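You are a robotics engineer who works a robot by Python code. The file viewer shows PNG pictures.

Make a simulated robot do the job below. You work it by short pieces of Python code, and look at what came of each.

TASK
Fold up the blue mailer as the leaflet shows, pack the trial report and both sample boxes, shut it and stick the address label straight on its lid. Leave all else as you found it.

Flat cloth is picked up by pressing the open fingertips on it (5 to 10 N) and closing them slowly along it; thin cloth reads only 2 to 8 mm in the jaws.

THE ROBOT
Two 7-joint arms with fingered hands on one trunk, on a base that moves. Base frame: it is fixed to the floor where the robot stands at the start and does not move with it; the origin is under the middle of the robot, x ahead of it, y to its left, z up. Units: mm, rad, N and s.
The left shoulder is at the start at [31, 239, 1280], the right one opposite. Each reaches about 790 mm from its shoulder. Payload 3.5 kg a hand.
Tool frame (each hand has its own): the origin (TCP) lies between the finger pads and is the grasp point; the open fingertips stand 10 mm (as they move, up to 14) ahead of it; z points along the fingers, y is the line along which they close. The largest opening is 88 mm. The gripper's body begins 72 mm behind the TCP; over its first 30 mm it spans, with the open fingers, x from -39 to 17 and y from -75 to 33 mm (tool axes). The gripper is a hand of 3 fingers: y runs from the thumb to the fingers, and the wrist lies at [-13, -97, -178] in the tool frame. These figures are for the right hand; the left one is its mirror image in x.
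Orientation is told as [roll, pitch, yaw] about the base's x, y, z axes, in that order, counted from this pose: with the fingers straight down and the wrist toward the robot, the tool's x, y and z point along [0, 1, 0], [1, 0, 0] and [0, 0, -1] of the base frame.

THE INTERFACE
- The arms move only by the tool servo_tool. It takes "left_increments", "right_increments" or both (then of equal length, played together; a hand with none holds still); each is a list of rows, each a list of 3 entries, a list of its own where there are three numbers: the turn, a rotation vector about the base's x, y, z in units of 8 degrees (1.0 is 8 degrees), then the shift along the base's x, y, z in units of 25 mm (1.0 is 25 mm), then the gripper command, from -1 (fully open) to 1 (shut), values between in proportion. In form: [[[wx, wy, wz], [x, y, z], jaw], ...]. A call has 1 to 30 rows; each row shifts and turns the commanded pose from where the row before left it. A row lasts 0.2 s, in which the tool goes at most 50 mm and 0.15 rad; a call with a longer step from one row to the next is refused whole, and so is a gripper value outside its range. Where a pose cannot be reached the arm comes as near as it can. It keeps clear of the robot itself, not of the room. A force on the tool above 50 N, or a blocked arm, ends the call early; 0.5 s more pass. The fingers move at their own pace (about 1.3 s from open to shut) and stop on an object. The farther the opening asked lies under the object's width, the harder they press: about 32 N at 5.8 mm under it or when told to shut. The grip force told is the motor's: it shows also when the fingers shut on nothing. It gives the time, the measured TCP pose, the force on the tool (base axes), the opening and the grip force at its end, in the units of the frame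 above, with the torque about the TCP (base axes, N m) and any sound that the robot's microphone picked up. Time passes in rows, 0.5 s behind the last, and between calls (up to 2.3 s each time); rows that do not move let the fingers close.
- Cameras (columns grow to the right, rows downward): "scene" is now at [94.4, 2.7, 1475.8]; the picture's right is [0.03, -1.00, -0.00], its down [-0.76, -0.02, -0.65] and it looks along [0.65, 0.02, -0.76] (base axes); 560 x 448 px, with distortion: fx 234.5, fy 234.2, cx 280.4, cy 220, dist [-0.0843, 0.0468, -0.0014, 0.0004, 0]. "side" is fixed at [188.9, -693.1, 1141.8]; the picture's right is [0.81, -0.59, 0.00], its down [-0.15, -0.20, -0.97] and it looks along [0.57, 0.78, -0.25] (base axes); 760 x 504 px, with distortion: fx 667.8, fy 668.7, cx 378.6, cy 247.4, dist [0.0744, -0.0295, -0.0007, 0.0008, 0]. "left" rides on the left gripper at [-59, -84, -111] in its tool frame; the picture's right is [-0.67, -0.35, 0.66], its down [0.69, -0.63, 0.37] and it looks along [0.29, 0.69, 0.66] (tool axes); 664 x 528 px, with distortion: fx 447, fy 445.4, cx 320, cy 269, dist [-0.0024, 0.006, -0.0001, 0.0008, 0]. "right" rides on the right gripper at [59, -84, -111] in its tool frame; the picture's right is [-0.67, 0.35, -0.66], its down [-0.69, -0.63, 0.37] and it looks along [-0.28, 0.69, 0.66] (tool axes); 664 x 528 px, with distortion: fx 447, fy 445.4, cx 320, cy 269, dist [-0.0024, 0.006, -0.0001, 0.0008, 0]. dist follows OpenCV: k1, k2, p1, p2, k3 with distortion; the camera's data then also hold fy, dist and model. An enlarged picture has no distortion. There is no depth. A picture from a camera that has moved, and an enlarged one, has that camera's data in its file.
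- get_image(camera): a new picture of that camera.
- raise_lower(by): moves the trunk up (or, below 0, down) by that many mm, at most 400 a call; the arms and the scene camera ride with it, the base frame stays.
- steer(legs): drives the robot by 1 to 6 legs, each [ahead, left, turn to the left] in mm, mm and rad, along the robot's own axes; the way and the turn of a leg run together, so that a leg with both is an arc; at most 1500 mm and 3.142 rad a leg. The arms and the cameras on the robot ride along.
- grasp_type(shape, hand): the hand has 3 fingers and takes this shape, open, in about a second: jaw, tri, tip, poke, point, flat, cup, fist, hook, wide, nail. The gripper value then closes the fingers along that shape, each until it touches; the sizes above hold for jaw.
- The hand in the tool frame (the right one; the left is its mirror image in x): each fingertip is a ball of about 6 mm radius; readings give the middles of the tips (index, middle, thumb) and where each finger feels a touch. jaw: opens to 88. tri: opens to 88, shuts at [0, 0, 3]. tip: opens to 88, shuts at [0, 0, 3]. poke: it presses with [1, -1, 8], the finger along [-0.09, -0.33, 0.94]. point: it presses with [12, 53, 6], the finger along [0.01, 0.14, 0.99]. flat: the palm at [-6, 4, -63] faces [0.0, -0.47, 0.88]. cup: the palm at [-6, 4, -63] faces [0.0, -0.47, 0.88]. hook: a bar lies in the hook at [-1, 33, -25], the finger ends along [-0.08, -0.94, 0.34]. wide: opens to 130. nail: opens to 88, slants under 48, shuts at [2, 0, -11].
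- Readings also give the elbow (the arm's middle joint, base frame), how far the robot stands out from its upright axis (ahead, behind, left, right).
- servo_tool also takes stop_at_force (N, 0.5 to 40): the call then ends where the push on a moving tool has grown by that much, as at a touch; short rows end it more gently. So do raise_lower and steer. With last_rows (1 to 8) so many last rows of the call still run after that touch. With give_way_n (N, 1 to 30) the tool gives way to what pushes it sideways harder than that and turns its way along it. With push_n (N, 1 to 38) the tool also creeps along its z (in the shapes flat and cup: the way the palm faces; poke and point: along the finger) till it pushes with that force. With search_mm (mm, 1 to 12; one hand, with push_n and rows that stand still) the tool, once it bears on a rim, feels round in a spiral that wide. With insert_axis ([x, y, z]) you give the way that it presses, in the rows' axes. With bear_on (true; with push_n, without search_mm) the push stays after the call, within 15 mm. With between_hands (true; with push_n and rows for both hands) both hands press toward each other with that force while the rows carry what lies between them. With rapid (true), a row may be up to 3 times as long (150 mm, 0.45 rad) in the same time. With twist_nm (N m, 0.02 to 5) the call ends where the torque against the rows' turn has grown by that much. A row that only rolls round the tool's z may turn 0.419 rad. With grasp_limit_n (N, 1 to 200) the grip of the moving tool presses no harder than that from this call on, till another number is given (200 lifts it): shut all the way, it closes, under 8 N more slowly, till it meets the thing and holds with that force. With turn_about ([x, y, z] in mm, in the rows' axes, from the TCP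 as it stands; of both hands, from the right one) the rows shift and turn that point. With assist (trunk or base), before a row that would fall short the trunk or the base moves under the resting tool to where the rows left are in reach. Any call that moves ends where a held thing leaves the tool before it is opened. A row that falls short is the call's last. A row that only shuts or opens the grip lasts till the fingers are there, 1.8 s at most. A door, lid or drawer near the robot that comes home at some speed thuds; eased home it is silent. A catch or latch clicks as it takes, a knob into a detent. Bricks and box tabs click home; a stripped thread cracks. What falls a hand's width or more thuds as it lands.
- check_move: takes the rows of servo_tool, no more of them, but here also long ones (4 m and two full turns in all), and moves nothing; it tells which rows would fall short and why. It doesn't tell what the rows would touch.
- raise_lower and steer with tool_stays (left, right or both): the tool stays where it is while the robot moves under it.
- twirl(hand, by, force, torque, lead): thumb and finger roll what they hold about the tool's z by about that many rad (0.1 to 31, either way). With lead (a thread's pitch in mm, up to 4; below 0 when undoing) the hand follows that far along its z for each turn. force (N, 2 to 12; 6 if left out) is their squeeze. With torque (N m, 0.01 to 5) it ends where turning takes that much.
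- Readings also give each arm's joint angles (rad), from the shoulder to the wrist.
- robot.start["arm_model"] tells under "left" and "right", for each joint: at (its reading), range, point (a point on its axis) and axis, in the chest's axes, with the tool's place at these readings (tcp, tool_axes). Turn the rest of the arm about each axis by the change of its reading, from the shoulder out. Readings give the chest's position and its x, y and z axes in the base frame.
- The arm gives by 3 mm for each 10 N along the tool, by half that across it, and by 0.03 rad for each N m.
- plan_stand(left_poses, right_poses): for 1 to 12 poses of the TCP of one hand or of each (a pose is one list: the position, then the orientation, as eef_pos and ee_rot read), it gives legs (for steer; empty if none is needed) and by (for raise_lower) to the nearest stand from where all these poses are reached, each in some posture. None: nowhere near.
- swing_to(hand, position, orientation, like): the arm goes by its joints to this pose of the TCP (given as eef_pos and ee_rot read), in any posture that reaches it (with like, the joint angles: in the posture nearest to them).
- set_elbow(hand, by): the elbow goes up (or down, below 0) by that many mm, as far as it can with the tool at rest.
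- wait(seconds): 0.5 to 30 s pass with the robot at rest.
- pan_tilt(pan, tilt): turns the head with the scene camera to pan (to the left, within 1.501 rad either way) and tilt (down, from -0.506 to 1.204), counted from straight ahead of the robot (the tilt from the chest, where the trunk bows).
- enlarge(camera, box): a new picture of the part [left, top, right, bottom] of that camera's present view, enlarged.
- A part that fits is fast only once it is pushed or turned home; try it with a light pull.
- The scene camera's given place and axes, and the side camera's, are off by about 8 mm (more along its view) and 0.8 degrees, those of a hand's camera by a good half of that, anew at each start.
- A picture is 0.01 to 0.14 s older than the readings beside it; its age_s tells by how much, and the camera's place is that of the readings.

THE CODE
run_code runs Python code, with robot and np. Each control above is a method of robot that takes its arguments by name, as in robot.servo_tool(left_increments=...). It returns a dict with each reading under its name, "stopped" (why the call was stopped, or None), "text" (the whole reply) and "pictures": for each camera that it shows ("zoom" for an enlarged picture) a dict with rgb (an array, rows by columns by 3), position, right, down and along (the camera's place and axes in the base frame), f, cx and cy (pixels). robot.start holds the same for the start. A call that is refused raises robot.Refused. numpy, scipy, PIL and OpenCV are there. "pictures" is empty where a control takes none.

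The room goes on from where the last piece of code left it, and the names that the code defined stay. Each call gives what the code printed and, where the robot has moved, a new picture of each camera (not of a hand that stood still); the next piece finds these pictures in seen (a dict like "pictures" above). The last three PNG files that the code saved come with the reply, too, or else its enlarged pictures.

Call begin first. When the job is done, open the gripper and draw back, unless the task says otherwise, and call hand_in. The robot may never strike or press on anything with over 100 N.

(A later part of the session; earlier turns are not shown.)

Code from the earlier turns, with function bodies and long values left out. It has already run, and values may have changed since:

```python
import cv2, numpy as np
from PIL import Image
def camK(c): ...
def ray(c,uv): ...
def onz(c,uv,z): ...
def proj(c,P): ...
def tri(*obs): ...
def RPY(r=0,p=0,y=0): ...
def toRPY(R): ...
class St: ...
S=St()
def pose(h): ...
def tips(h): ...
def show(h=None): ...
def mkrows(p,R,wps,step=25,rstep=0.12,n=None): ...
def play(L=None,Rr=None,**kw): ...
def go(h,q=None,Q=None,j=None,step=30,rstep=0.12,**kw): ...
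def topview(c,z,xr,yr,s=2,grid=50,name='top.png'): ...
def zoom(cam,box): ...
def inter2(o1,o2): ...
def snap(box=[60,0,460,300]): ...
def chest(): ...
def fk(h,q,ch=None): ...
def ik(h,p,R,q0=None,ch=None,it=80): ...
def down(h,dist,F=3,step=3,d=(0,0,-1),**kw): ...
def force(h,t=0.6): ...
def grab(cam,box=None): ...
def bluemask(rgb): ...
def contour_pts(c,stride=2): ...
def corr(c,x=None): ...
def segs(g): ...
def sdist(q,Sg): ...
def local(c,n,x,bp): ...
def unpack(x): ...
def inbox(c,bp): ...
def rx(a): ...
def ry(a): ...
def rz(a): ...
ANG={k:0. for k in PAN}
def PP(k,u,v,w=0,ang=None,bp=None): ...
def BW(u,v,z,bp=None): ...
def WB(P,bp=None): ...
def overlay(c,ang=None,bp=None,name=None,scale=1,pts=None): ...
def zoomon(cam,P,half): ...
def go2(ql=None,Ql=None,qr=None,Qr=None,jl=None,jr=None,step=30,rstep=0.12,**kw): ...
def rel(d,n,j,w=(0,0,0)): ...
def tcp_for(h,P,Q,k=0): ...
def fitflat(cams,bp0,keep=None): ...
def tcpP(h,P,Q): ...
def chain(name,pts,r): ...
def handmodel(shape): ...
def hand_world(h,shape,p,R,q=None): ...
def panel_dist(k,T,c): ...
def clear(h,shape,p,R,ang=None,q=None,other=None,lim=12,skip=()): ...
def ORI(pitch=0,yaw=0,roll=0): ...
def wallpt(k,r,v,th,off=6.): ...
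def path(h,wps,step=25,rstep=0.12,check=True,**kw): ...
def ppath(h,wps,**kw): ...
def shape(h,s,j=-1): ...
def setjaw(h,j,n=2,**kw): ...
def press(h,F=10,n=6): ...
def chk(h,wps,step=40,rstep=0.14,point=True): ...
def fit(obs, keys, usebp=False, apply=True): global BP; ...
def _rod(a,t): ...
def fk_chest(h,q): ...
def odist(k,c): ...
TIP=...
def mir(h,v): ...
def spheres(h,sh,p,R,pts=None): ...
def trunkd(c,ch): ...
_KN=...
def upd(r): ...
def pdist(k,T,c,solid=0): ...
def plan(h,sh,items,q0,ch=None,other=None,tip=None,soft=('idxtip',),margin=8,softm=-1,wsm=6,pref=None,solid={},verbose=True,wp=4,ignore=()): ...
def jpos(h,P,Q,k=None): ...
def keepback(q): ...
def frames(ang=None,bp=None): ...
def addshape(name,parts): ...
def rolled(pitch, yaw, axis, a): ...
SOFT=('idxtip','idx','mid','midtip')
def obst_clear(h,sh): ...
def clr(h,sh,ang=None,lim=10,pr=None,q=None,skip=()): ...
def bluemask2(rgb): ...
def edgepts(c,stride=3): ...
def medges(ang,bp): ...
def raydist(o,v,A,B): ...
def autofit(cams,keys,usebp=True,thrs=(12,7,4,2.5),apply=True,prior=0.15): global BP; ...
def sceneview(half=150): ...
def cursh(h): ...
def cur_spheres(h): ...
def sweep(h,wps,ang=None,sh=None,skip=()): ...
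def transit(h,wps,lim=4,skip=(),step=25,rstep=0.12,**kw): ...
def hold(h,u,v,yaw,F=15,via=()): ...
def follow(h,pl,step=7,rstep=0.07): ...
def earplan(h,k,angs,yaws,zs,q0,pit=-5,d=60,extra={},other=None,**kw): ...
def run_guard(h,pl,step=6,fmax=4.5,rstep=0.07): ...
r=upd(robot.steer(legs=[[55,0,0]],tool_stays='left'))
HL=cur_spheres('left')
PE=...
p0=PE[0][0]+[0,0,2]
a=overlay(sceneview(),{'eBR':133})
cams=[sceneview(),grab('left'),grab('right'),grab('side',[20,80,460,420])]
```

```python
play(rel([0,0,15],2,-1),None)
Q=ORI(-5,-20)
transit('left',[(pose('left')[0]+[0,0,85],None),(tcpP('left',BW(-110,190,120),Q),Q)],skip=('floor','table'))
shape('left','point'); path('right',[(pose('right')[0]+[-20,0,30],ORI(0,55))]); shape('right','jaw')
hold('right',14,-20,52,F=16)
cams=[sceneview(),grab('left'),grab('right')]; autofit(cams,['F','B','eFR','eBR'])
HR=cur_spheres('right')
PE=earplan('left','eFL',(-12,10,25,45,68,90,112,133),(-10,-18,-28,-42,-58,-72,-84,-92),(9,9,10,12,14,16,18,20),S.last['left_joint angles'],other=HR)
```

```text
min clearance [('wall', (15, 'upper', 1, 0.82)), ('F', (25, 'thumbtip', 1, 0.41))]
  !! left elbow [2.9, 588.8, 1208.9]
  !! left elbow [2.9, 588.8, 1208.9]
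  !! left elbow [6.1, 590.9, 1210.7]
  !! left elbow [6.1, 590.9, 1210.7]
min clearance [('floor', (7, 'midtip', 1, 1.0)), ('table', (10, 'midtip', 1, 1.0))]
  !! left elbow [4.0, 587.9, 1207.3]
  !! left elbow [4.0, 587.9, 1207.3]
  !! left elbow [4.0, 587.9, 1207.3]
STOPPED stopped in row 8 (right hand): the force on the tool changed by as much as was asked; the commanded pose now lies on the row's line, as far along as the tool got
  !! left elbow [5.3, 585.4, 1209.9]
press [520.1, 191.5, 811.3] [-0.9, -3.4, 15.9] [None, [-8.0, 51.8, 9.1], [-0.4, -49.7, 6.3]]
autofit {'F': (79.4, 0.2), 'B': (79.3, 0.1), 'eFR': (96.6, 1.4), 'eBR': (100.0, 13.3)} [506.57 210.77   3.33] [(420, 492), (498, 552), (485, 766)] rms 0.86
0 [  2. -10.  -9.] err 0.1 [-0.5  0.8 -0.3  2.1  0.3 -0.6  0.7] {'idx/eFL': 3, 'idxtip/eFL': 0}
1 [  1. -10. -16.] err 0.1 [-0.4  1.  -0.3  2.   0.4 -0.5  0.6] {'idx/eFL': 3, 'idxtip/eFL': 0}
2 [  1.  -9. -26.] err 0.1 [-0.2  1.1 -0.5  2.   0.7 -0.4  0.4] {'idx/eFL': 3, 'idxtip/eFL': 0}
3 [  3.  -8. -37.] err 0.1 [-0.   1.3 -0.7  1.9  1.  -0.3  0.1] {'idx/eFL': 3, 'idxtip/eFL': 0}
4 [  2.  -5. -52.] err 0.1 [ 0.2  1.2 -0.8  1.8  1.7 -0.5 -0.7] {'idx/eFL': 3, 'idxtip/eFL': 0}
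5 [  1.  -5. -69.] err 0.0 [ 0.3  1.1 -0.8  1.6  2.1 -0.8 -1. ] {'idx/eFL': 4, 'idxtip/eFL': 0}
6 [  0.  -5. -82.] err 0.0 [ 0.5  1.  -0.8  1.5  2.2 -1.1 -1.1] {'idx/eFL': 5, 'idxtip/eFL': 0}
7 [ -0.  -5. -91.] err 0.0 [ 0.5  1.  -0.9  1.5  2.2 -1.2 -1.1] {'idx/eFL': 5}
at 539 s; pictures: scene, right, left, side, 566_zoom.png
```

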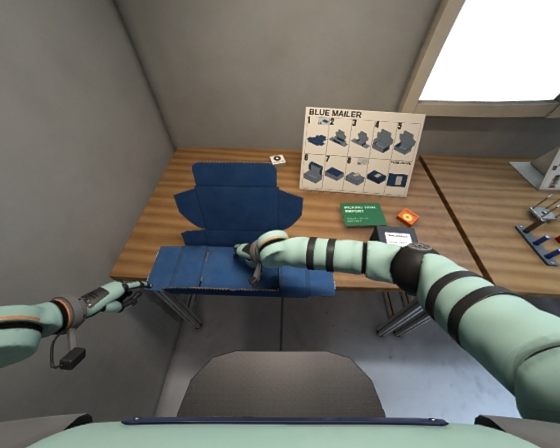

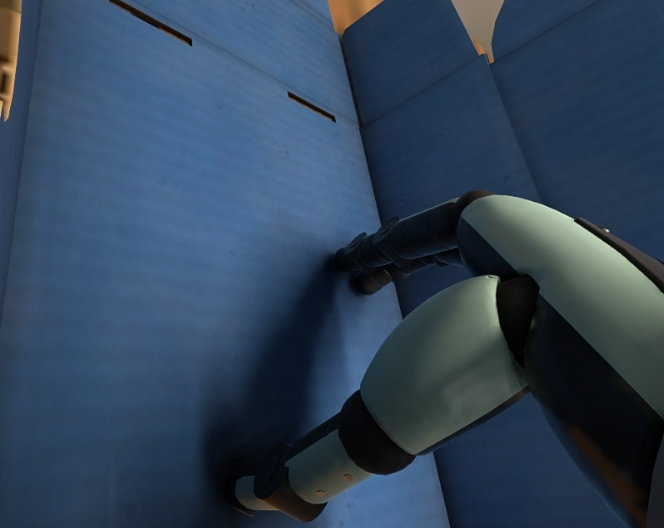

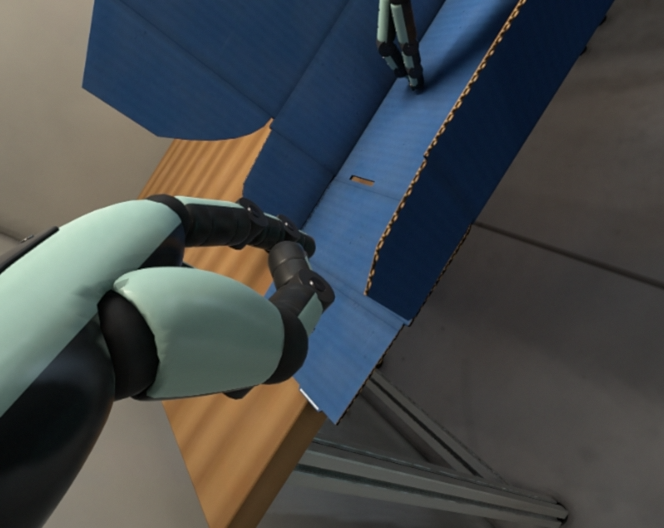

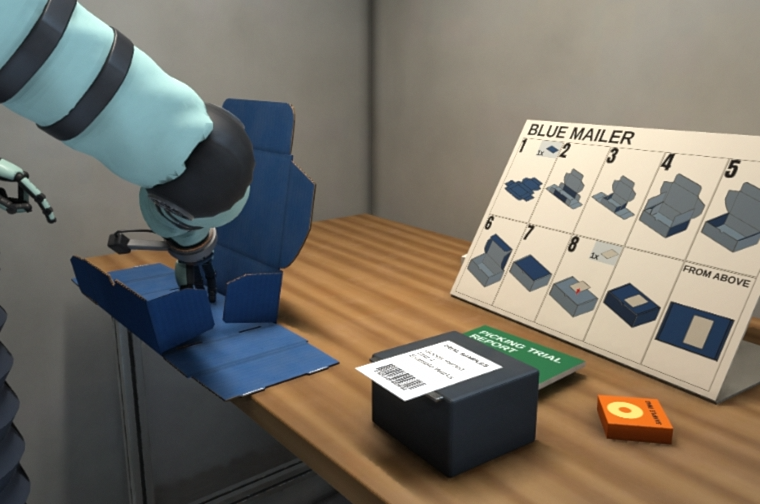

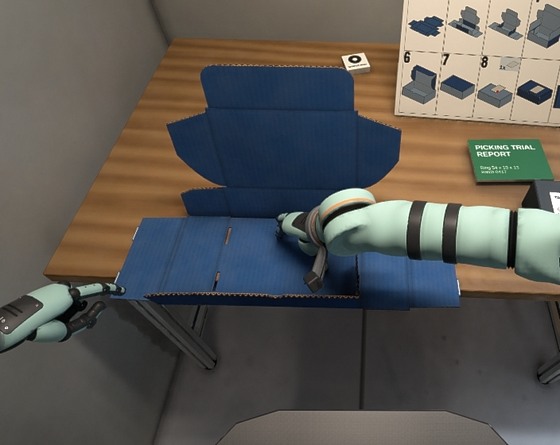

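```python
def upd(r):
    if 'left_eef_pos' in r:
        S.last=r
        for l in r['text'].split('\n'):
            if l and not l.startswith(_KN): print('  !!',l)
        if r['left_elbow'][1]>600+0.035*r['left_elbow'][0]: print('  !! left elbow',r['left_elbow'])
    return r
r=upd(robot.set_elbow(hand='left',by=-120)); print(r['left_elbow'],r['left_joint angles'])
transit('left',[(PE[0][0]+[-25,10,95],PE[0][1]),(PE[0][0]+[-10,0,0],PE[0][1])])
run_guard('left',PE[:3],step=4)
ANG['eFL']=25; cams=[sceneview(),grab('left'),grab('right')]; autofit(cams,['F','eFL'],usebp=False)
assert ANG['F']<90 and ANG['eFL']>15
run_guard('left',PE[3:]); robot.wait(seconds=1)
a=overlay(sceneview(),{'eFL':133})
follow('left',PE[6:3:-1])
ANG.update(eFL=97); cams=[sceneview(),grab('left'),grab('right'),grab('side',[20,80,460,420])]; autofit(cams,['F','B','eFL','eFR','eBR'])
Image.fromarray(np.hstack([a,overlay(cams[0])])).save('a.png')
HR=cur_spheres('right')
PE=earplan('left','eBL',(-12,10,25,45,68,90,112,133),(-85,-88,-90,-90,-90,-88,-82,-76),(10,9,10,12,13,14,15,16),S.last['left_joint angles'],other=HR,pit=-3,d=[63,63,62,61,60,58,58,58])
```

```text
[-45.8, 514.8, 1091.2] [-0.599, 0.857, 0.206, 2.381, 1.199, -1.051, 0.209]
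min clearance [('eFL', (20, 'idxtip', 1, 0.44)), ('SL', (23, 'idxtip', 1, 1.0))]
  F [0.2 0.2 0. ]  F [ 0.1 -0.3 -0.3]  F [ 0.2  0.4 -0.4]
autofit {'F': (83.3, 0.2), 'eFL': (19.6, 0.8)} [506.57 210.77   3.33] [(388, 455), (308, 389), (520, 719)] rms 1.01
  F [-0.2  1.1 -1.6]  F [0.2 1.  0.6]  F [ 0.2  1.4 -1.2]  F [0.5 0.8 0.4]  F [ 1.   0.3 -0.1]
autofit {'F': (83.7, 0.2), 'B': (79.4, 0.1), 'eFL': (96.0, 0.5), 'eFR': (97.5, 1.1), 'eBR': (100.3, 2.0)} [506.85 211.77   3.17] [(402, 469), (353, 413), (606, 882), (427, 431)] rms 0.89
0 [-14.  22. -59.] err 1.7 [ 1.   0.7 -1.1  0.5  2.2 -1.5 -0.6] {'idx/eBL': 0, 'thumb/eBL': 5, 'thumbtip/eBL': -6}
1 [-19.  17. -62.] err 0.8 [ 1.   0.8 -1.2  0.6  2.4 -1.5 -0.7] {'idx/eBL': 1, 'thumbtip/eBL': 1}
2 [-16.   7. -72.] err 0.6 [ 0.9  0.8 -1.2  0.6  2.6 -1.5 -1. ] {'idx/eBL': 1}
3 [ -6.  -5. -86.] err 0.2 [ 0.8  0.8 -1.   0.6  2.6 -1.6 -1.4] {'idx/eBL': 2}
4 [ -2.  -6. -90.] err 0.1 [ 0.8  0.9 -1.   0.9  2.6 -1.5 -1.4] {'idx/eBL': 4, 'idxtip/eBL': 0}
5 [ -1.  -5. -89.] err 0.0 [ 0.7  0.9 -1.   1.1  2.5 -1.3 -1.3] {'idx/eBL': 4, 'idxtip/eBL': 0}
6 [ -0.  -4. -83.] err 0.0 [ 0.7  1.  -1.   1.2  2.4 -1.1 -1.2] {'idx/eBL': 5, 'idxtip/eBL': 0}
7 [ -0.  -4. -77.] err 0.0 [ 0.7  1.  -1.   1.3  2.3 -1.  -1.1] {'idx/eBL': 5, 'idxtip/eBL': 0}
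at 566 s; pictures: scene, left, side, a.png
```

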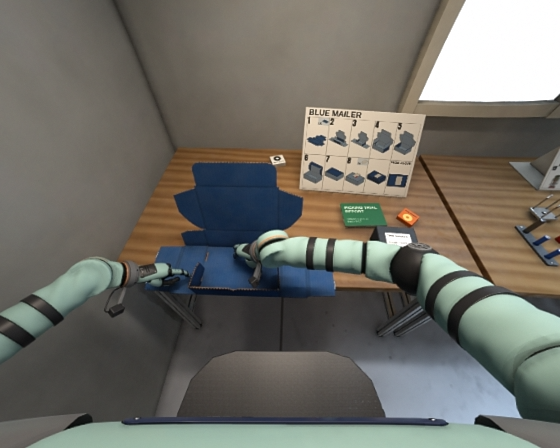

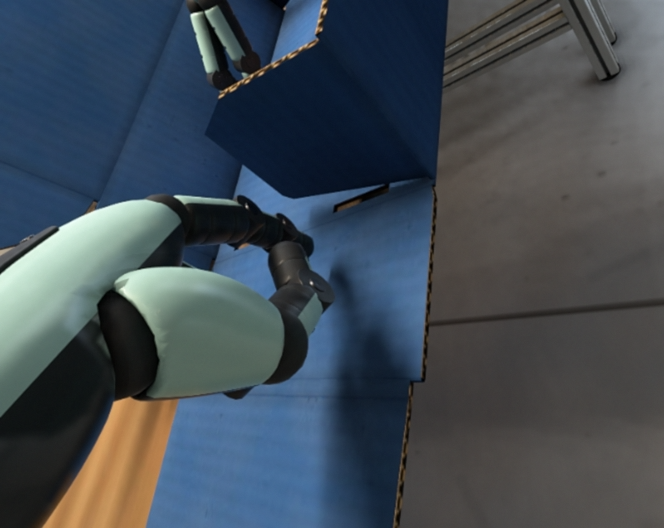

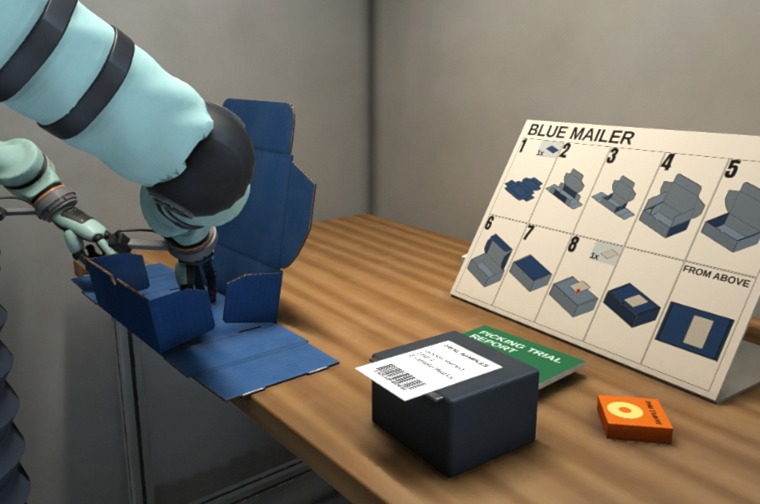

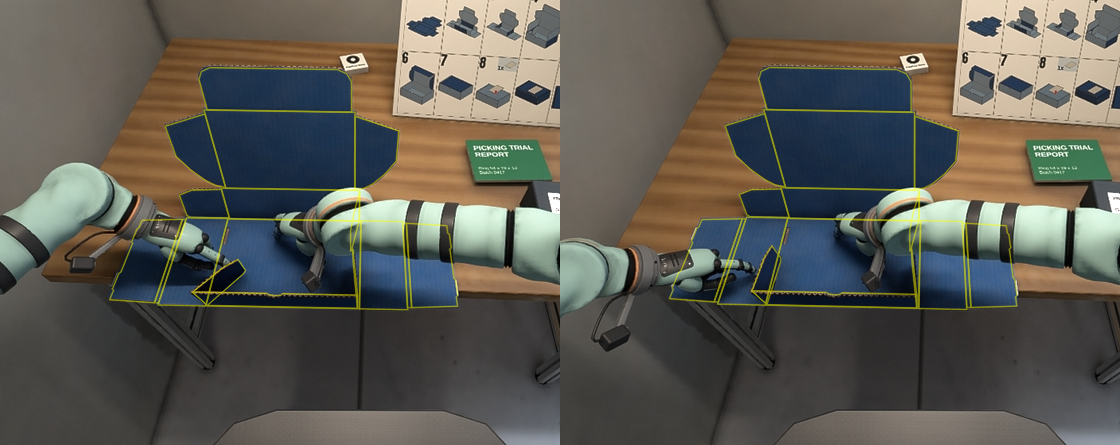

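```python
path('left',[(pose('left')[0]+[-25,25,40],None)])
r=upd(robot.steer(legs=[[48,-4,-0.035]],tool_stays='right')); print(r['robot x, y, heading'],r['right_force'],r['right_eef_pos'],r['right_joint angles'],r['left_elbow'])
press('right',16)
cams=[sceneview(),grab('left'),grab('right')]; autofit(cams,['F','B'])
HR=cur_spheres('right')
PE=earplan('left','eBL',(-12,10,25,45,68,90,112,132),(-85,-88,-90,-90,-90,-88,-82,-76),(11,9,10,12,13,14,15,16),S.last['left_joint angles'],other=HR,pit=-3,d=[63,63,62,61,60,58,58,58])
print(WB(PE[0][0]+PE[0][1]@mir('left',TIP['point'])))
```

```text
[147.8, 55.9, 0.041] [-2.1, 0.1, 15.2] [519.6, 191.7, 810.0] [0.894, 0.223, -1.37, 1.468, 0.707, -0.983, 0.955] [150.6, 574.7, 1120.8]
press [519.7, 191.8, 810.5] [-2.1, -0.8, 16.8] [None, [-8.0, 52.5, 10.4], [3.0, -50.7, 6.9]]
autofit {'F': (83.7, 0.2), 'B': (79.2, 0.1)} [507.17 211.69   3.08] [(435, 500), (481, 566), (617, 838)] rms 0.83
0 [-20.  18. -79.] err 0.8 [ 0.9  0.8 -1.1  0.6  2.3 -1.7 -0.9] {'idx/eBL': 1, 'thumbtip/eBL': -1}
1 [-19.   8. -85.] err 0.4 [ 0.9  0.8 -1.1  0.6  2.5 -1.7 -1.1] {'idx/eBL': 1}
2 [-12.  -4. -90.] err 0.3 [ 0.8  0.8 -1.   0.6  2.6 -1.8 -1.3] {'idx/eBL': 2}
3 [ -6.  -8. -91.] err 0.1 [ 0.6  0.9 -0.9  0.9  2.6 -1.6 -1.4] {'idx/eBL': 3}
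4 [ -2.  -6. -91.] err 0.1 [ 0.5  1.  -0.8  1.2  2.5 -1.4 -1.3] {'idx/eBL': 4, 'idxtip/eBL': 0}
5 [ -1.  -5. -89.] err 0.0 [ 0.5  1.1 -0.8  1.4  2.3 -1.2 -1.3] {'idx/eBL': 4, 'idxtip/eBL': 0}
6 [ -0.  -4. -83.] err 0.0 [ 0.5  1.1 -0.9  1.5  2.2 -1.1 -1.1] {'idx/eBL': 5, 'idxtip/eBL': 0}
7 [ -0.  -4. -77.] err 0.0 [ 0.5  1.1 -0.9  1.6  2.1 -0.9 -1. ] {'idx/eBL': 5, 'idxtip/eBL': 0}
[102.13 177.06   8.49]
at 574 s; pictures: scene, left, side, 611_zoom.png
```

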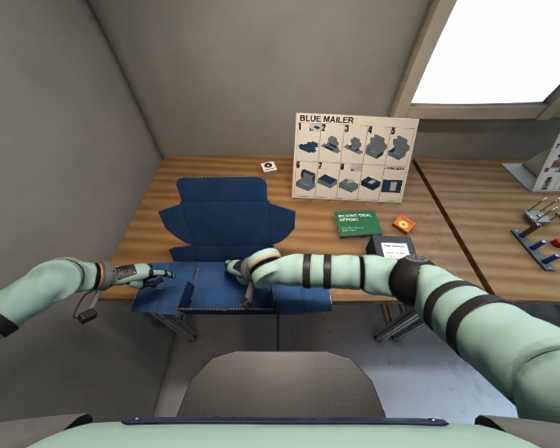

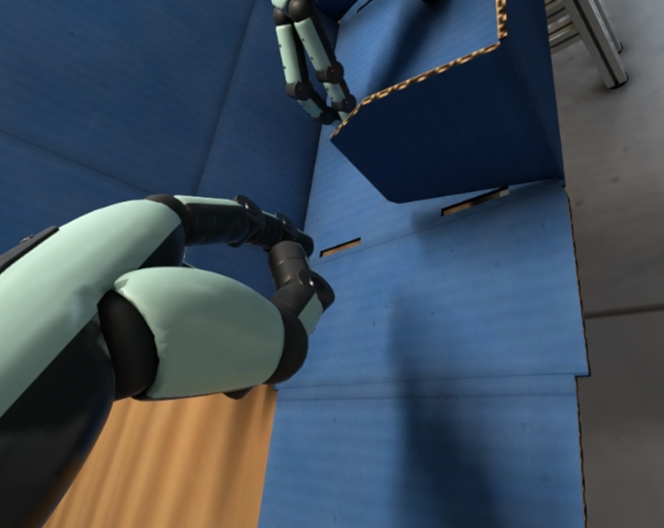

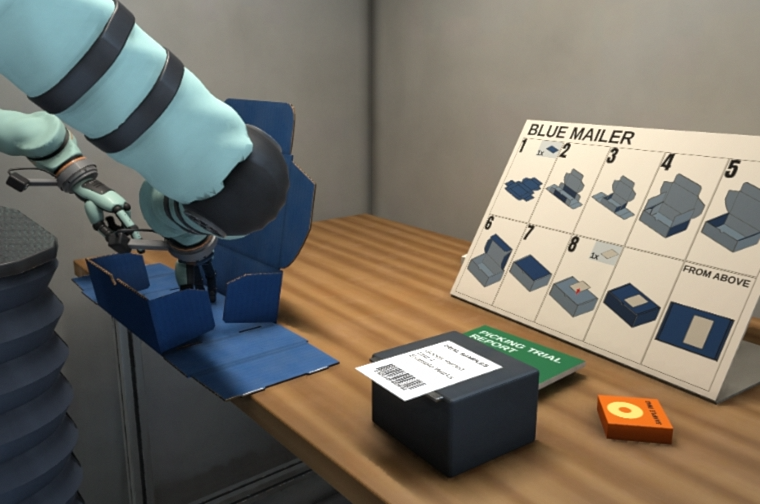

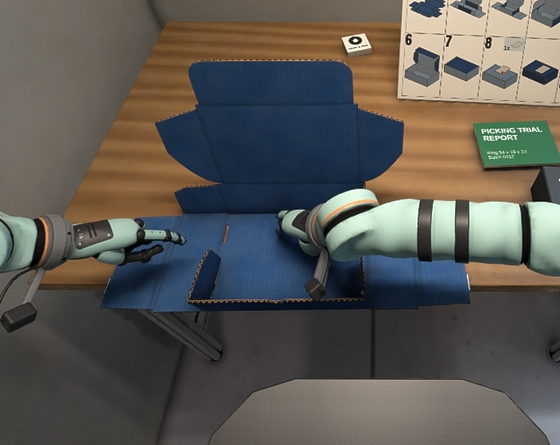

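```python
p0=PE[0][0]+[0,0,2]
transit('left',[(pose('left')[0]+[20,45,30],None),(p0+[-10,45,70],PE[0][1]),(p0+[0,35,6],PE[0][1]),(p0,PE[0][1])],lim=0)
run_guard('left',PE[1:3],step=4)
ANG['eBL']=25; cams=[sceneview(),grab('left'),grab('right')]; autofit(cams,['B','eBL'],usebp=False)
assert ANG['B']<90 and ANG['eBL']>15
run_guard('left',PE[3:]); robot.wait(seconds=1)
a=overlay(sceneview(),{'eBL':132})
follow('left',PE[6:3:-1]); path('left',[(pose('left')[0]+[-35,35,60],None)])
ANG.update(eBL=97); cams=[sceneview(),grab('left'),grab('right'),grab('side',[20,80,460,420])]; autofit(cams,['F','B','eFL','eFR','eBR','eBL'])
Image.fromarray(np.hstack([a,overlay(cams[0])])).save('a.png')
```

```text
min clearance [('table', (4, 'idxtip', 3, 1.0)), ('eBL', (8, 'thumbtip', 3, 1.0))]
  F [ 1.1 -1.4  0. ]  F [ 0.5  0.3 -0.6]
autofit {'B': (79.6, 0.1), 'eBL': (25.8, 0.3)} [507.17 211.69   3.08] [(433, 495), (558, 634), (609, 920)] rms 0.83
  F [ 1.1  0.5 -0.2]  F [-0.2  0.6  0.3]  F [0.1 1.  0. ]  F [ 0.   1.1 -1. ]  F [-0.2  1.1 -1. ]
autofit {'F': (83.5, 0.2), 'B': (79.8, 0.1), 'eFL': (97.1, 0.5), 'eFR': (96.4, 2.1), 'eBR': (100.6, 2.0), 'eBL': (95.4, 0.4)} [507.41 211.96   3.14] [(465, 531), (536, 617), (545, 723), (396, 404)] rms 0.87
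at 599 s; pictures: scene, left, side, a.png
```

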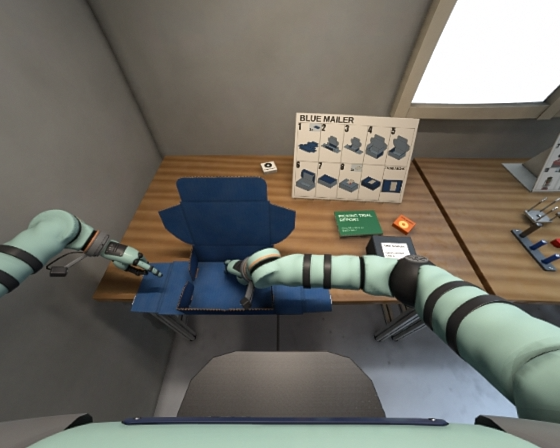

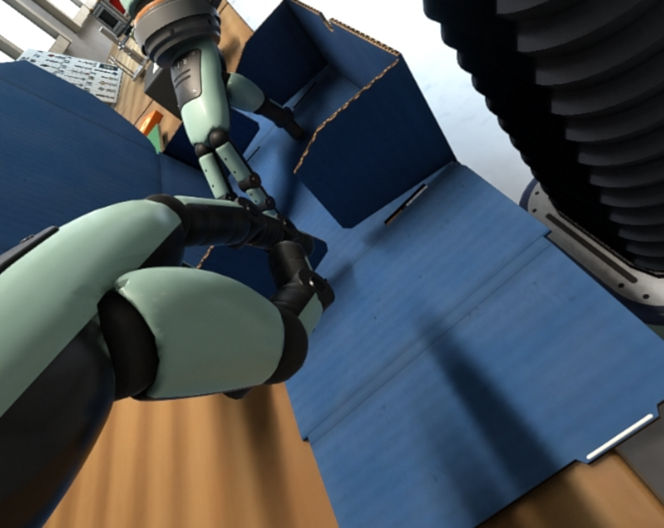

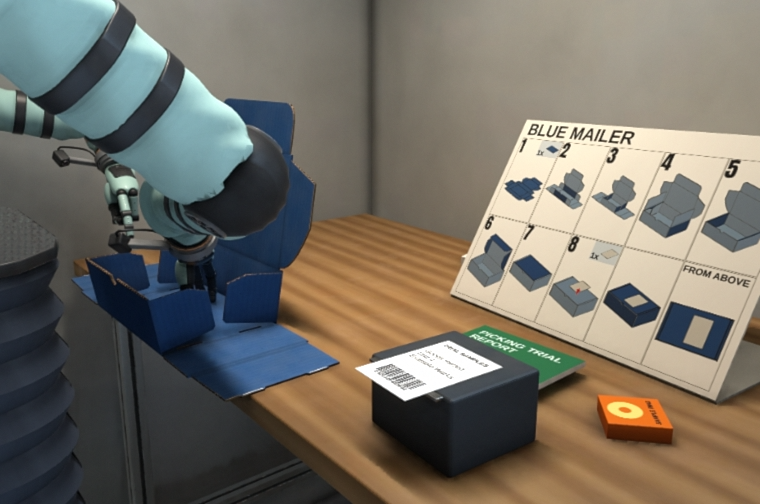

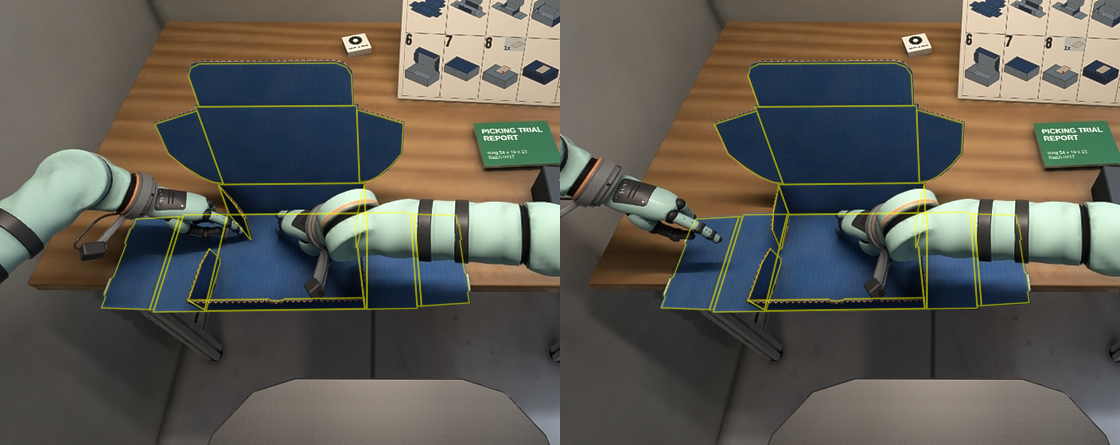

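```python
Q=ORI(0,52)
play(None,rel([0,0,12],2,-1)); transit('right',[(BW(14,-42,22),Q)],skip=('floor','table')); down('right',14,F=3,step=1.5); press('right',16)
path('left',[(pose('left')[0]+[-30,0,30],ORI(-15,-45))])
r=upd(robot.steer(legs=[[-85,2,0.02]],tool_stays='right')); print(r['robot x, y, heading'],r['right_force'],r['right_eef_pos'],r['right_joint angles'],r['left_elbow'])
press('right',16); shape('left','flat'); r=setjaw('left',-1); print(r['left_fingertips'])
cams=[sceneview(),grab('left'),grab('right')]; autofit(cams,['F','B'])
HR=cur_spheres('right')
def sideplanA(h,other,q0):
    n='L' if h=='left' else 'R'; s=1 if h=='left' else -1; IT=np.array([10.7,80,-20.])
    spec=[(-92,-9,12),(-66,-9,12),(-66,0,11),(-64,10,11),(-58,25,10),(-55,45,9),(-55,65,8),(-55,88,8)]
    items=[(PP('I'+n,u,s*250,-o,{'S'+n:a}),{'S'+n:max(a,0)}) for u,a,o in spec]
    prefs=[rolled(-30,-8*s,(s,0,0),min(max(a,0),90)*0.25) for u,a,o in spec]
    q0,e,_=ik(h,items[0][0]-prefs[0]@mir(h,IT),prefs[0],q0); print(q0,e)
    return plan(h,'flat',items,q0,solid={'I'+n:1},other=other,tip=IT,pref=prefs,soft=SOFT,softm=0,wp=15,wsm=3,margin=6)[0]
PA=sideplanA('left',HR,[-0.1,0.4,-0.3,1.7,0.3,-0.6,0.6])
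print([np.round(WB(p+R@mir('left',TIP['flat']))).tolist() for p,R,q in PA])
```

```text
min clearance [('eFR', (20, 'thumbtip', 0, 1.0)), ('B', (24, 'midtip', 0, 1.0))]
STOPPED stopped in row 8 (right hand): the force on the tool changed by as much as was asked; the commanded pose now lies on the row's line, as far along as the tool got
press [524.0, 171.9, 810.9] [-2.1, -3.6, 18.9] [None, [-7.9, 53.0, 9.2], [0.2, -51.4, 7.0]]
[59.5, 59.5, 0.056] [-2.8, -5.2, 16.5] [522.4, 171.5, 811.3] [1.012, 0.241, -1.351, 1.192, 0.942, -0.756, 0.641] [7.2, 573.2, 1139.3]
press [522.8, 171.4, 810.5] [-1.9, -3.3, 15.1] [None, [-8.2, 52.4, 9.1], [3.8, -52.5, 7.0]]
[[-10.3, 80.7, -21.0], [8.2, 89.0, -16.0], [-34.4, 47.0, -38.5]]
autofit {'F': (83.8, 0.2), 'B': (79.3, 0.1)} [507.65 212.73   3.12] [(417, 486), (599, 719), (371, 592)] rms 0.9
[-0.37  0.64 -0.24  1.4   0.06  0.35  0.32] 0.0014824353797607472
0 [  0. -30.  -8.] err 0.0 [-0.4  0.6 -0.2  1.4  0.1  0.4  0.3] {}
1 [  0. -30.  -8.] err 0.0 [-0.3  0.6 -0.3  1.4  0.1  0.3  0.3] {}
2 [ -5. -32.  -5.] err 0.1 [-0.3  0.7 -0.3  1.4  0.1  0.3  0.4] {'mid/IL': -2}
3 [  2. -31.  -9.] err 0.0 [-0.4  0.7 -0.2  1.5  0.1  0.2  0.4] {'idx/IL': -1, 'mid/IL': 0}
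4 [  7. -32. -13.] err 0.1 [-0.4  0.7 -0.1  1.7  0.1  0.1  0.4] {'idx/IL': -2}
5 [ 12. -31. -17.] err 0.1 [-0.5  0.7 -0.1  1.9  0.1 -0.1  0.4] {'idx/IL': -1}
6 [ 17. -28. -19.] err 0.1 [-0.5  0.7 -0.1  2.1  0.1 -0.4  0.4] {'idx/IL': -1}
7 [ 24. -25. -20.] err 0.0 [-0.5  0.5 -0.2  2.2  0.  -0.7  0.4] {'idx/IL': 0}
[[-80.0, 264.0, -30.0], [-54.0, 264.0, -30.0], [-54.0, 268.0, -9.0], [-52.0, 268.0, 15.0], [-45.0, 260.0, 51.0], [-42.0, 235.0, 92.0], [-42.0, 199.0, 122.0], [-42.0, 149.0, 139.0]]
at 615 s; pictures: scene, right, left, side, 666_zoom.png
```

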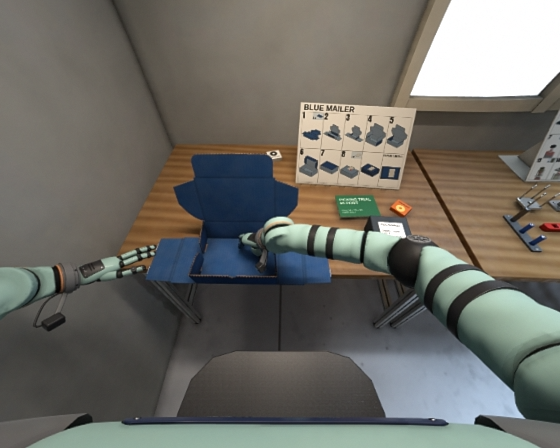

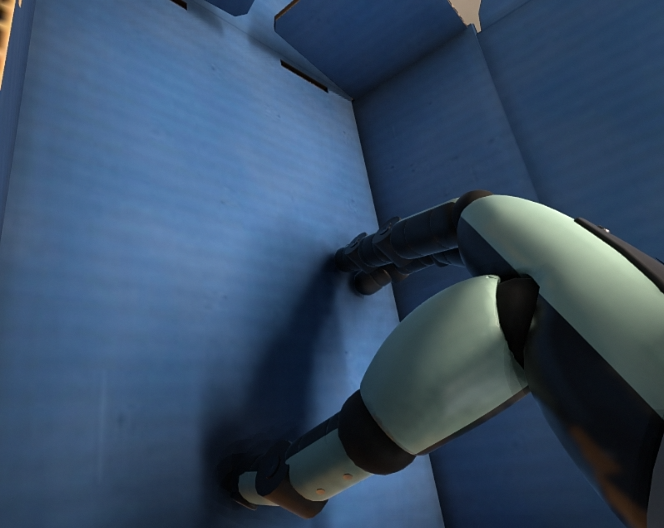

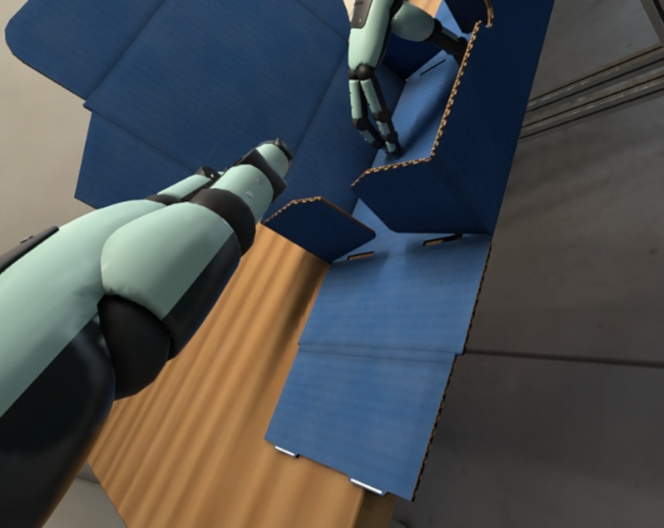

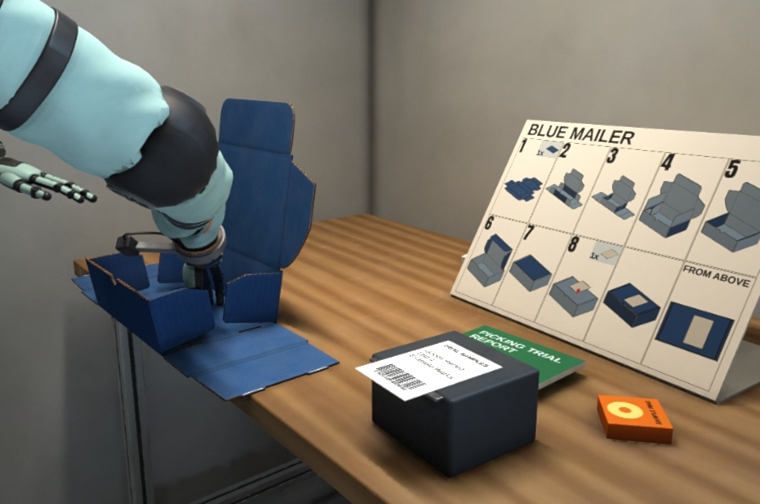

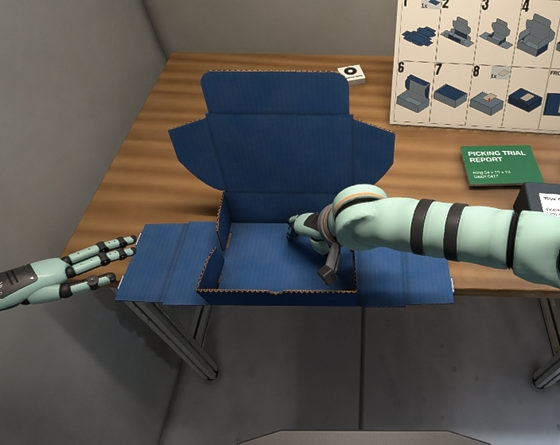

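```python
_od=odist
def odist(k,c):
    if k=='table':
        c=c.copy(); c[:,0]+=0.036*(c[:,1]-197)
    elif k=='wall':
        c=c.copy(); c[:,1]-=0.036*(c[:,0]-290)
    return _od(k,c)
for i in (1,2): PA[i]=(PA[i][0]+[-2,0,0],PA[i][1],PA[i][2])
transit('left',[(PA[0][0]+[-15,0,90],PA[0][1]),(PA[0][0]+[-10,0,0],PA[0][1]),PA[1][:2]],lim=3)
run_guard('left',PA[2:6],step=6)
ANG['SL']=45; cams=[sceneview(),grab('right'),grab('side',[20,80,460,420])]; autofit(cams,['SL','KL'],usebp=False); overlay(cams[0],name='a.png');
```

```text
min clearance [('table', (7, 'midtip', 2, 1.0)), ('IL', (10, 'midtip', 1, 0.62))]
  F [ 0.2  0.1 -0.2]  F [ 0.7  0.1 -0.5]  F [-0.7  0.9 -1.1]  F [ 0.5 -0.1 -1.1]
autofit {'SL': (39.0, 0.6), 'KL': (16.3, 1.4)} [507.65 212.73   3.12] [(407, 488), (381, 605), (470, 499)] rms 0.9
at 629 s; pictures: scene, left, side, a.png
```

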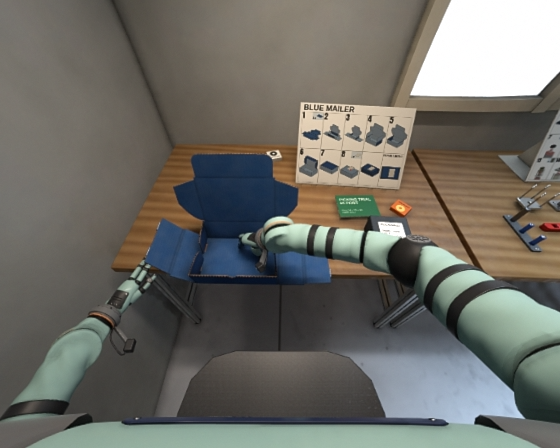

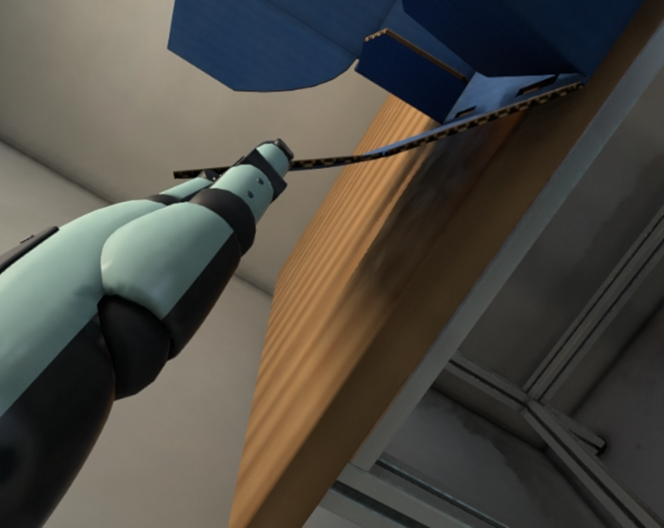

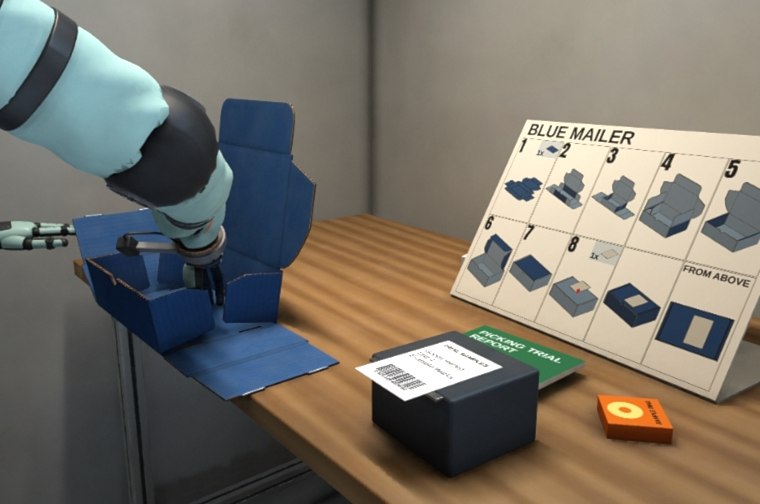

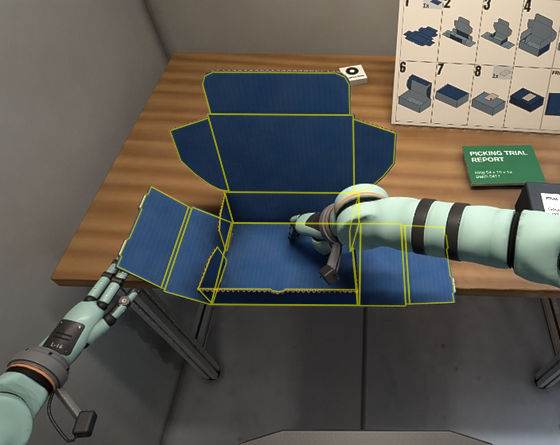

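```python
run_guard('left',PA[6:],step=6)
def kang(n,a,g): return {'S'+n:a,'K'+n:min(g*0.55,92),'I'+n:g-min(g*0.55,92)}
def getang(n,cams,extra=()):
    autofit(cams,['S'+n,'K'+n,'I'+n]+list(extra),usebp=False,prior=0.12)
ANG.update(kang('L',80,20)); cams=[sceneview(),grab('right'),grab('left'),grab('side',[20,80,460,420])]; getang('L',cams)
a=overlay(cams[2])
IT=np.array([10.7,80,-20.])
items=[(PP('IL',-52,254,-8,kang('L',90,g)),kang('L',90,g)) for g in (15,30,50,70,90)]
prefs=[rolled(-27,-8,(1,0,0),k) for k in (20,18,14,10,5)]
PA2=plan('left','flat',items,S.last['left_joint angles'],solid={'IL':1},other=cur_spheres('right'),tip=IT,pref=prefs,soft=SOFT,softm=0,wp=15,wsm=3,margin=6)[0]
run_guard('left',PA2[:3],step=5)
ANG.update(kang('L',88,52)); cams=[sceneview(),grab('right'),grab('left'),grab('side',[20,80,460,420])]; getang('L',cams,['F','B'])
Image.fromarray(np.hstack([a,overlay(cams[2])])).save('a.png'); overlay(cams[0],name='b.png');
```

```text
F [-0.7  1.   0.7]  F [-0.6  1.5  0.1]
autofit {'SL': (82.0, 0.3), 'KL': (-1.2, 5.7), 'IL': (17.8, 5.9)} [507.65 212.73   3.12] [(375, 460), (392, 598), (400, 424), (487, 519)] rms 0.87
0 [ 22. -25. -18.] err 0.0 [-0.5  0.   0.   2.3  0.4 -0.7 -0.3] {}
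1 [ 20. -25. -17.] err 0.0 [-0.5  0.  -0.   2.3  0.4 -0.7 -0.3] {}
2 [ 15. -24. -15.] err 0.0 [-0.5 -0.  -0.1  2.2  0.4 -0.8 -0.3] {}
3 [ 11. -25. -13.] err 0.0 [-0.5 -0.1 -0.1  2.2  0.4 -0.7 -0.3] {}
4 [  6. -26. -11.] err 0.0 [-0.5 -0.  -0.1  2.1  0.4 -0.6 -0.3] {}
  F [0.2 0.2 1.2]  F [-0.2  1.4  0.4]  F [-0.6  1.4  1.3]
autofit {'SL': (90.0, 0.4), 'KL': (28.3, 5.8), 'IL': (20.0, 6.1), 'F': (84.1, 0.1), 'B': (79.5, 0.1)} [507.65 212.73   3.12] [(321, 389), (343, 546), (487, 532), (487, 530)] rms 0.84
at 645 s; pictures: scene, left, side, a.png, b.png
```

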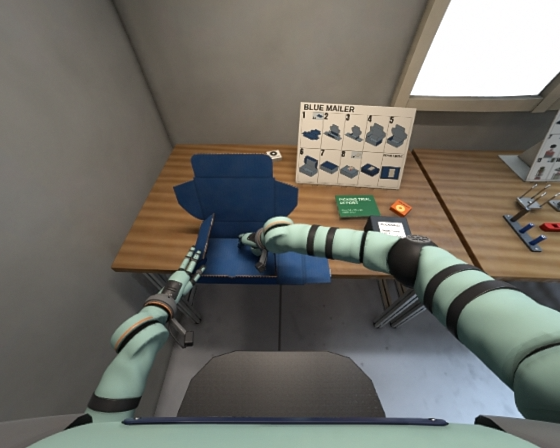

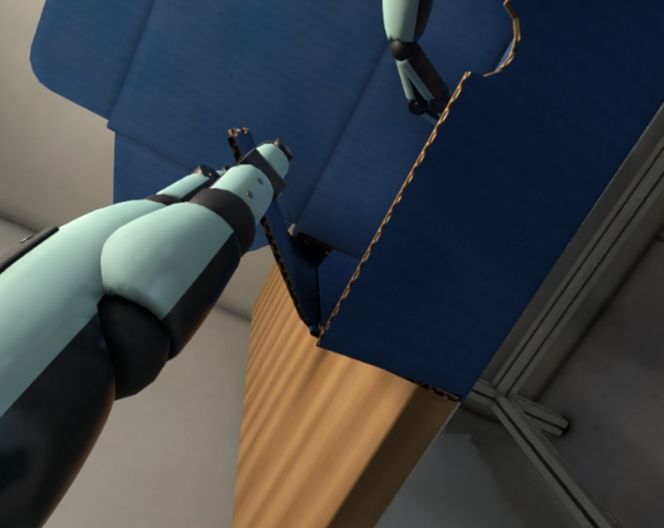

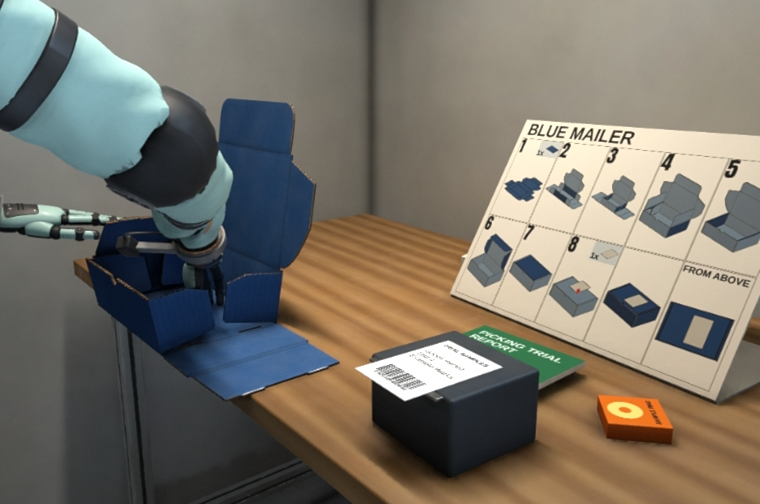

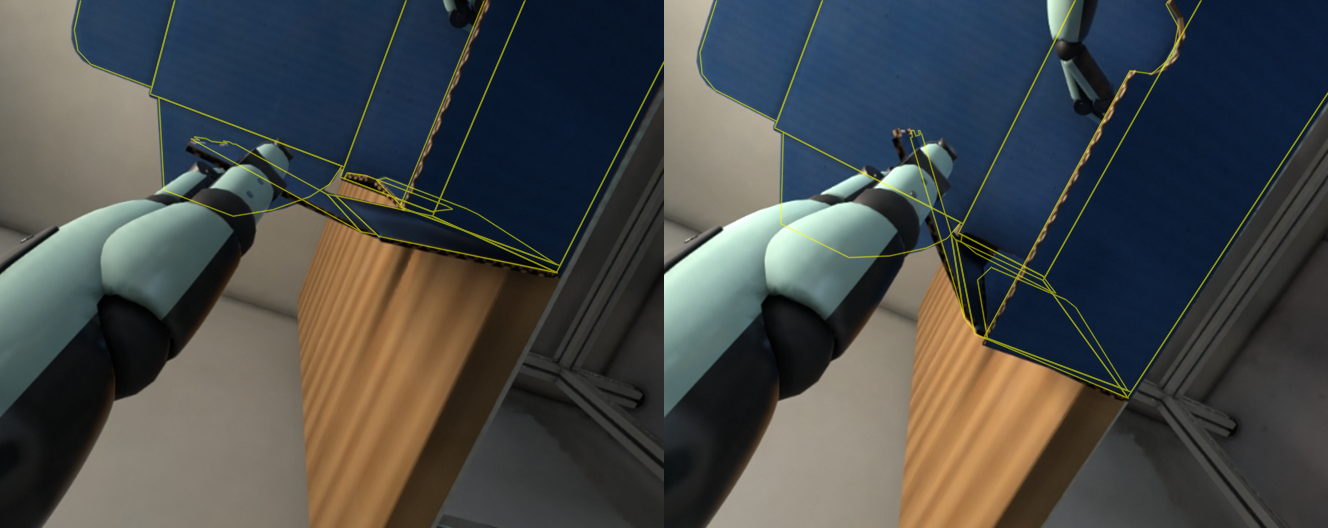

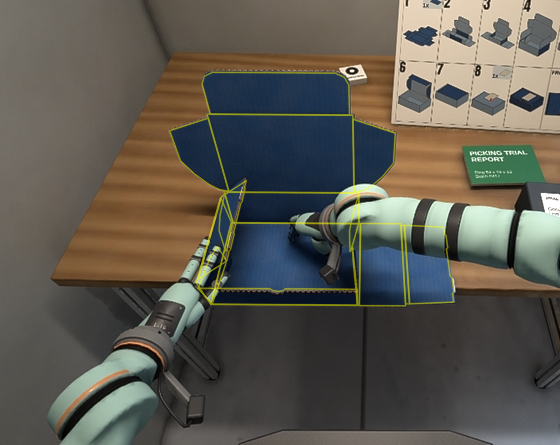

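```python
HR=cur_spheres('right')
def rollplan(h,other,q0):
    n='L' if h=='left' else 'R'; s=1 if h=='left' else -1
    spec=[(70,-36,46,14,-26,-12),(88,-28,42,9,-18,-32),(103,-15,42,8,-6,-56),(118,-4,43,8,8,-76),(134,5,46,8,22,-86),(150,8,52,8,36,-90),(165,8,57,8,46,-90),(177,8,60,8,52,-90)]
    items=[(PP('I'+n,u,s*(201.5+d),-o,kang(n,89,g)),{**kang(n,89,g),'F':88,'B':85}) for g,u,d,o,_,_ in spec]
    prefs=[ORI(p,y*s) for *_,p,y in spec]
    pl=plan(h,'flat',items,q0,solid={'I'+n:1},other=other,pref=prefs,soft=('idxtip','midtip'),softm=-1,wp=12,wsm=2,margin=4,ignore=('eF'+n,'eB'+n))[0]
    print([np.round(WB(i[0])).tolist() for i in items]); return pl
PR=rollplan('left',HR,S.last['left_joint angles'])
print(WB(tips('left')))
print(chk('left',[w[:2] for w in PR],point=False))
```

```text
0 [  0. -26. -12.] err 0.0 [-0.4  0.3 -0.2  2.2  0.4 -0.7  0.2] {'idx/IL': 5}
1 [  0. -18. -31.] err 0.0 [-0.3  0.6 -0.2  2.1  1.  -0.8 -0.1] {}
2 [  2.  -7. -53.] err 0.1 [ 0.   0.8 -0.2  1.9  1.5 -1.1 -0.4] {}
3 [  2.   7. -74.] err 0.0 [ 0.3  0.8 -0.4  1.6  1.7 -1.5 -0.5] {}
4 [  0.  22. -86.] err 0.0 [ 0.6  0.8 -0.5  1.5  1.7 -1.8 -0.5] {}
5 [  0.  36. -90.] err 0.0 [ 0.7  0.8 -0.6  1.5  1.6 -2.  -0.3] {'mid/IL': 5, 'thumbtip/IL': 5}
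6 [ -1.  48. -89.] err 0.0 [ 0.7  0.7 -0.8  1.5  1.6 -2.1 -0.1] {'idx/IL': 5, 'mid/IL': 4, 'thumbtip/IL': 4}
7 [ -0.  57. -86.] err 0.1 [ 0.8  0.7 -0.9  1.5  1.6 -2.2  0.1] {'idx/IL': 4, 'mid/IL': 3, 'thumbtip/IL': 3}
[[-36.0, 79.0, 111.0], [-28.0, 75.0, 92.0], [-15.0, 73.0, 79.0], [-4.0, 74.0, 67.0], [5.0, 76.0, 53.0], [8.0, 81.0, 37.0], [8.0, 91.0, 24.0], [8.0, 103.0, 17.0]]
[[-49.85  81.32 124.59]
 [-38.72  98.66 125.67]
 [-91.38  62.74 120.11]]
every row is in reach
at 647 s; pictures: scene, left, side
```

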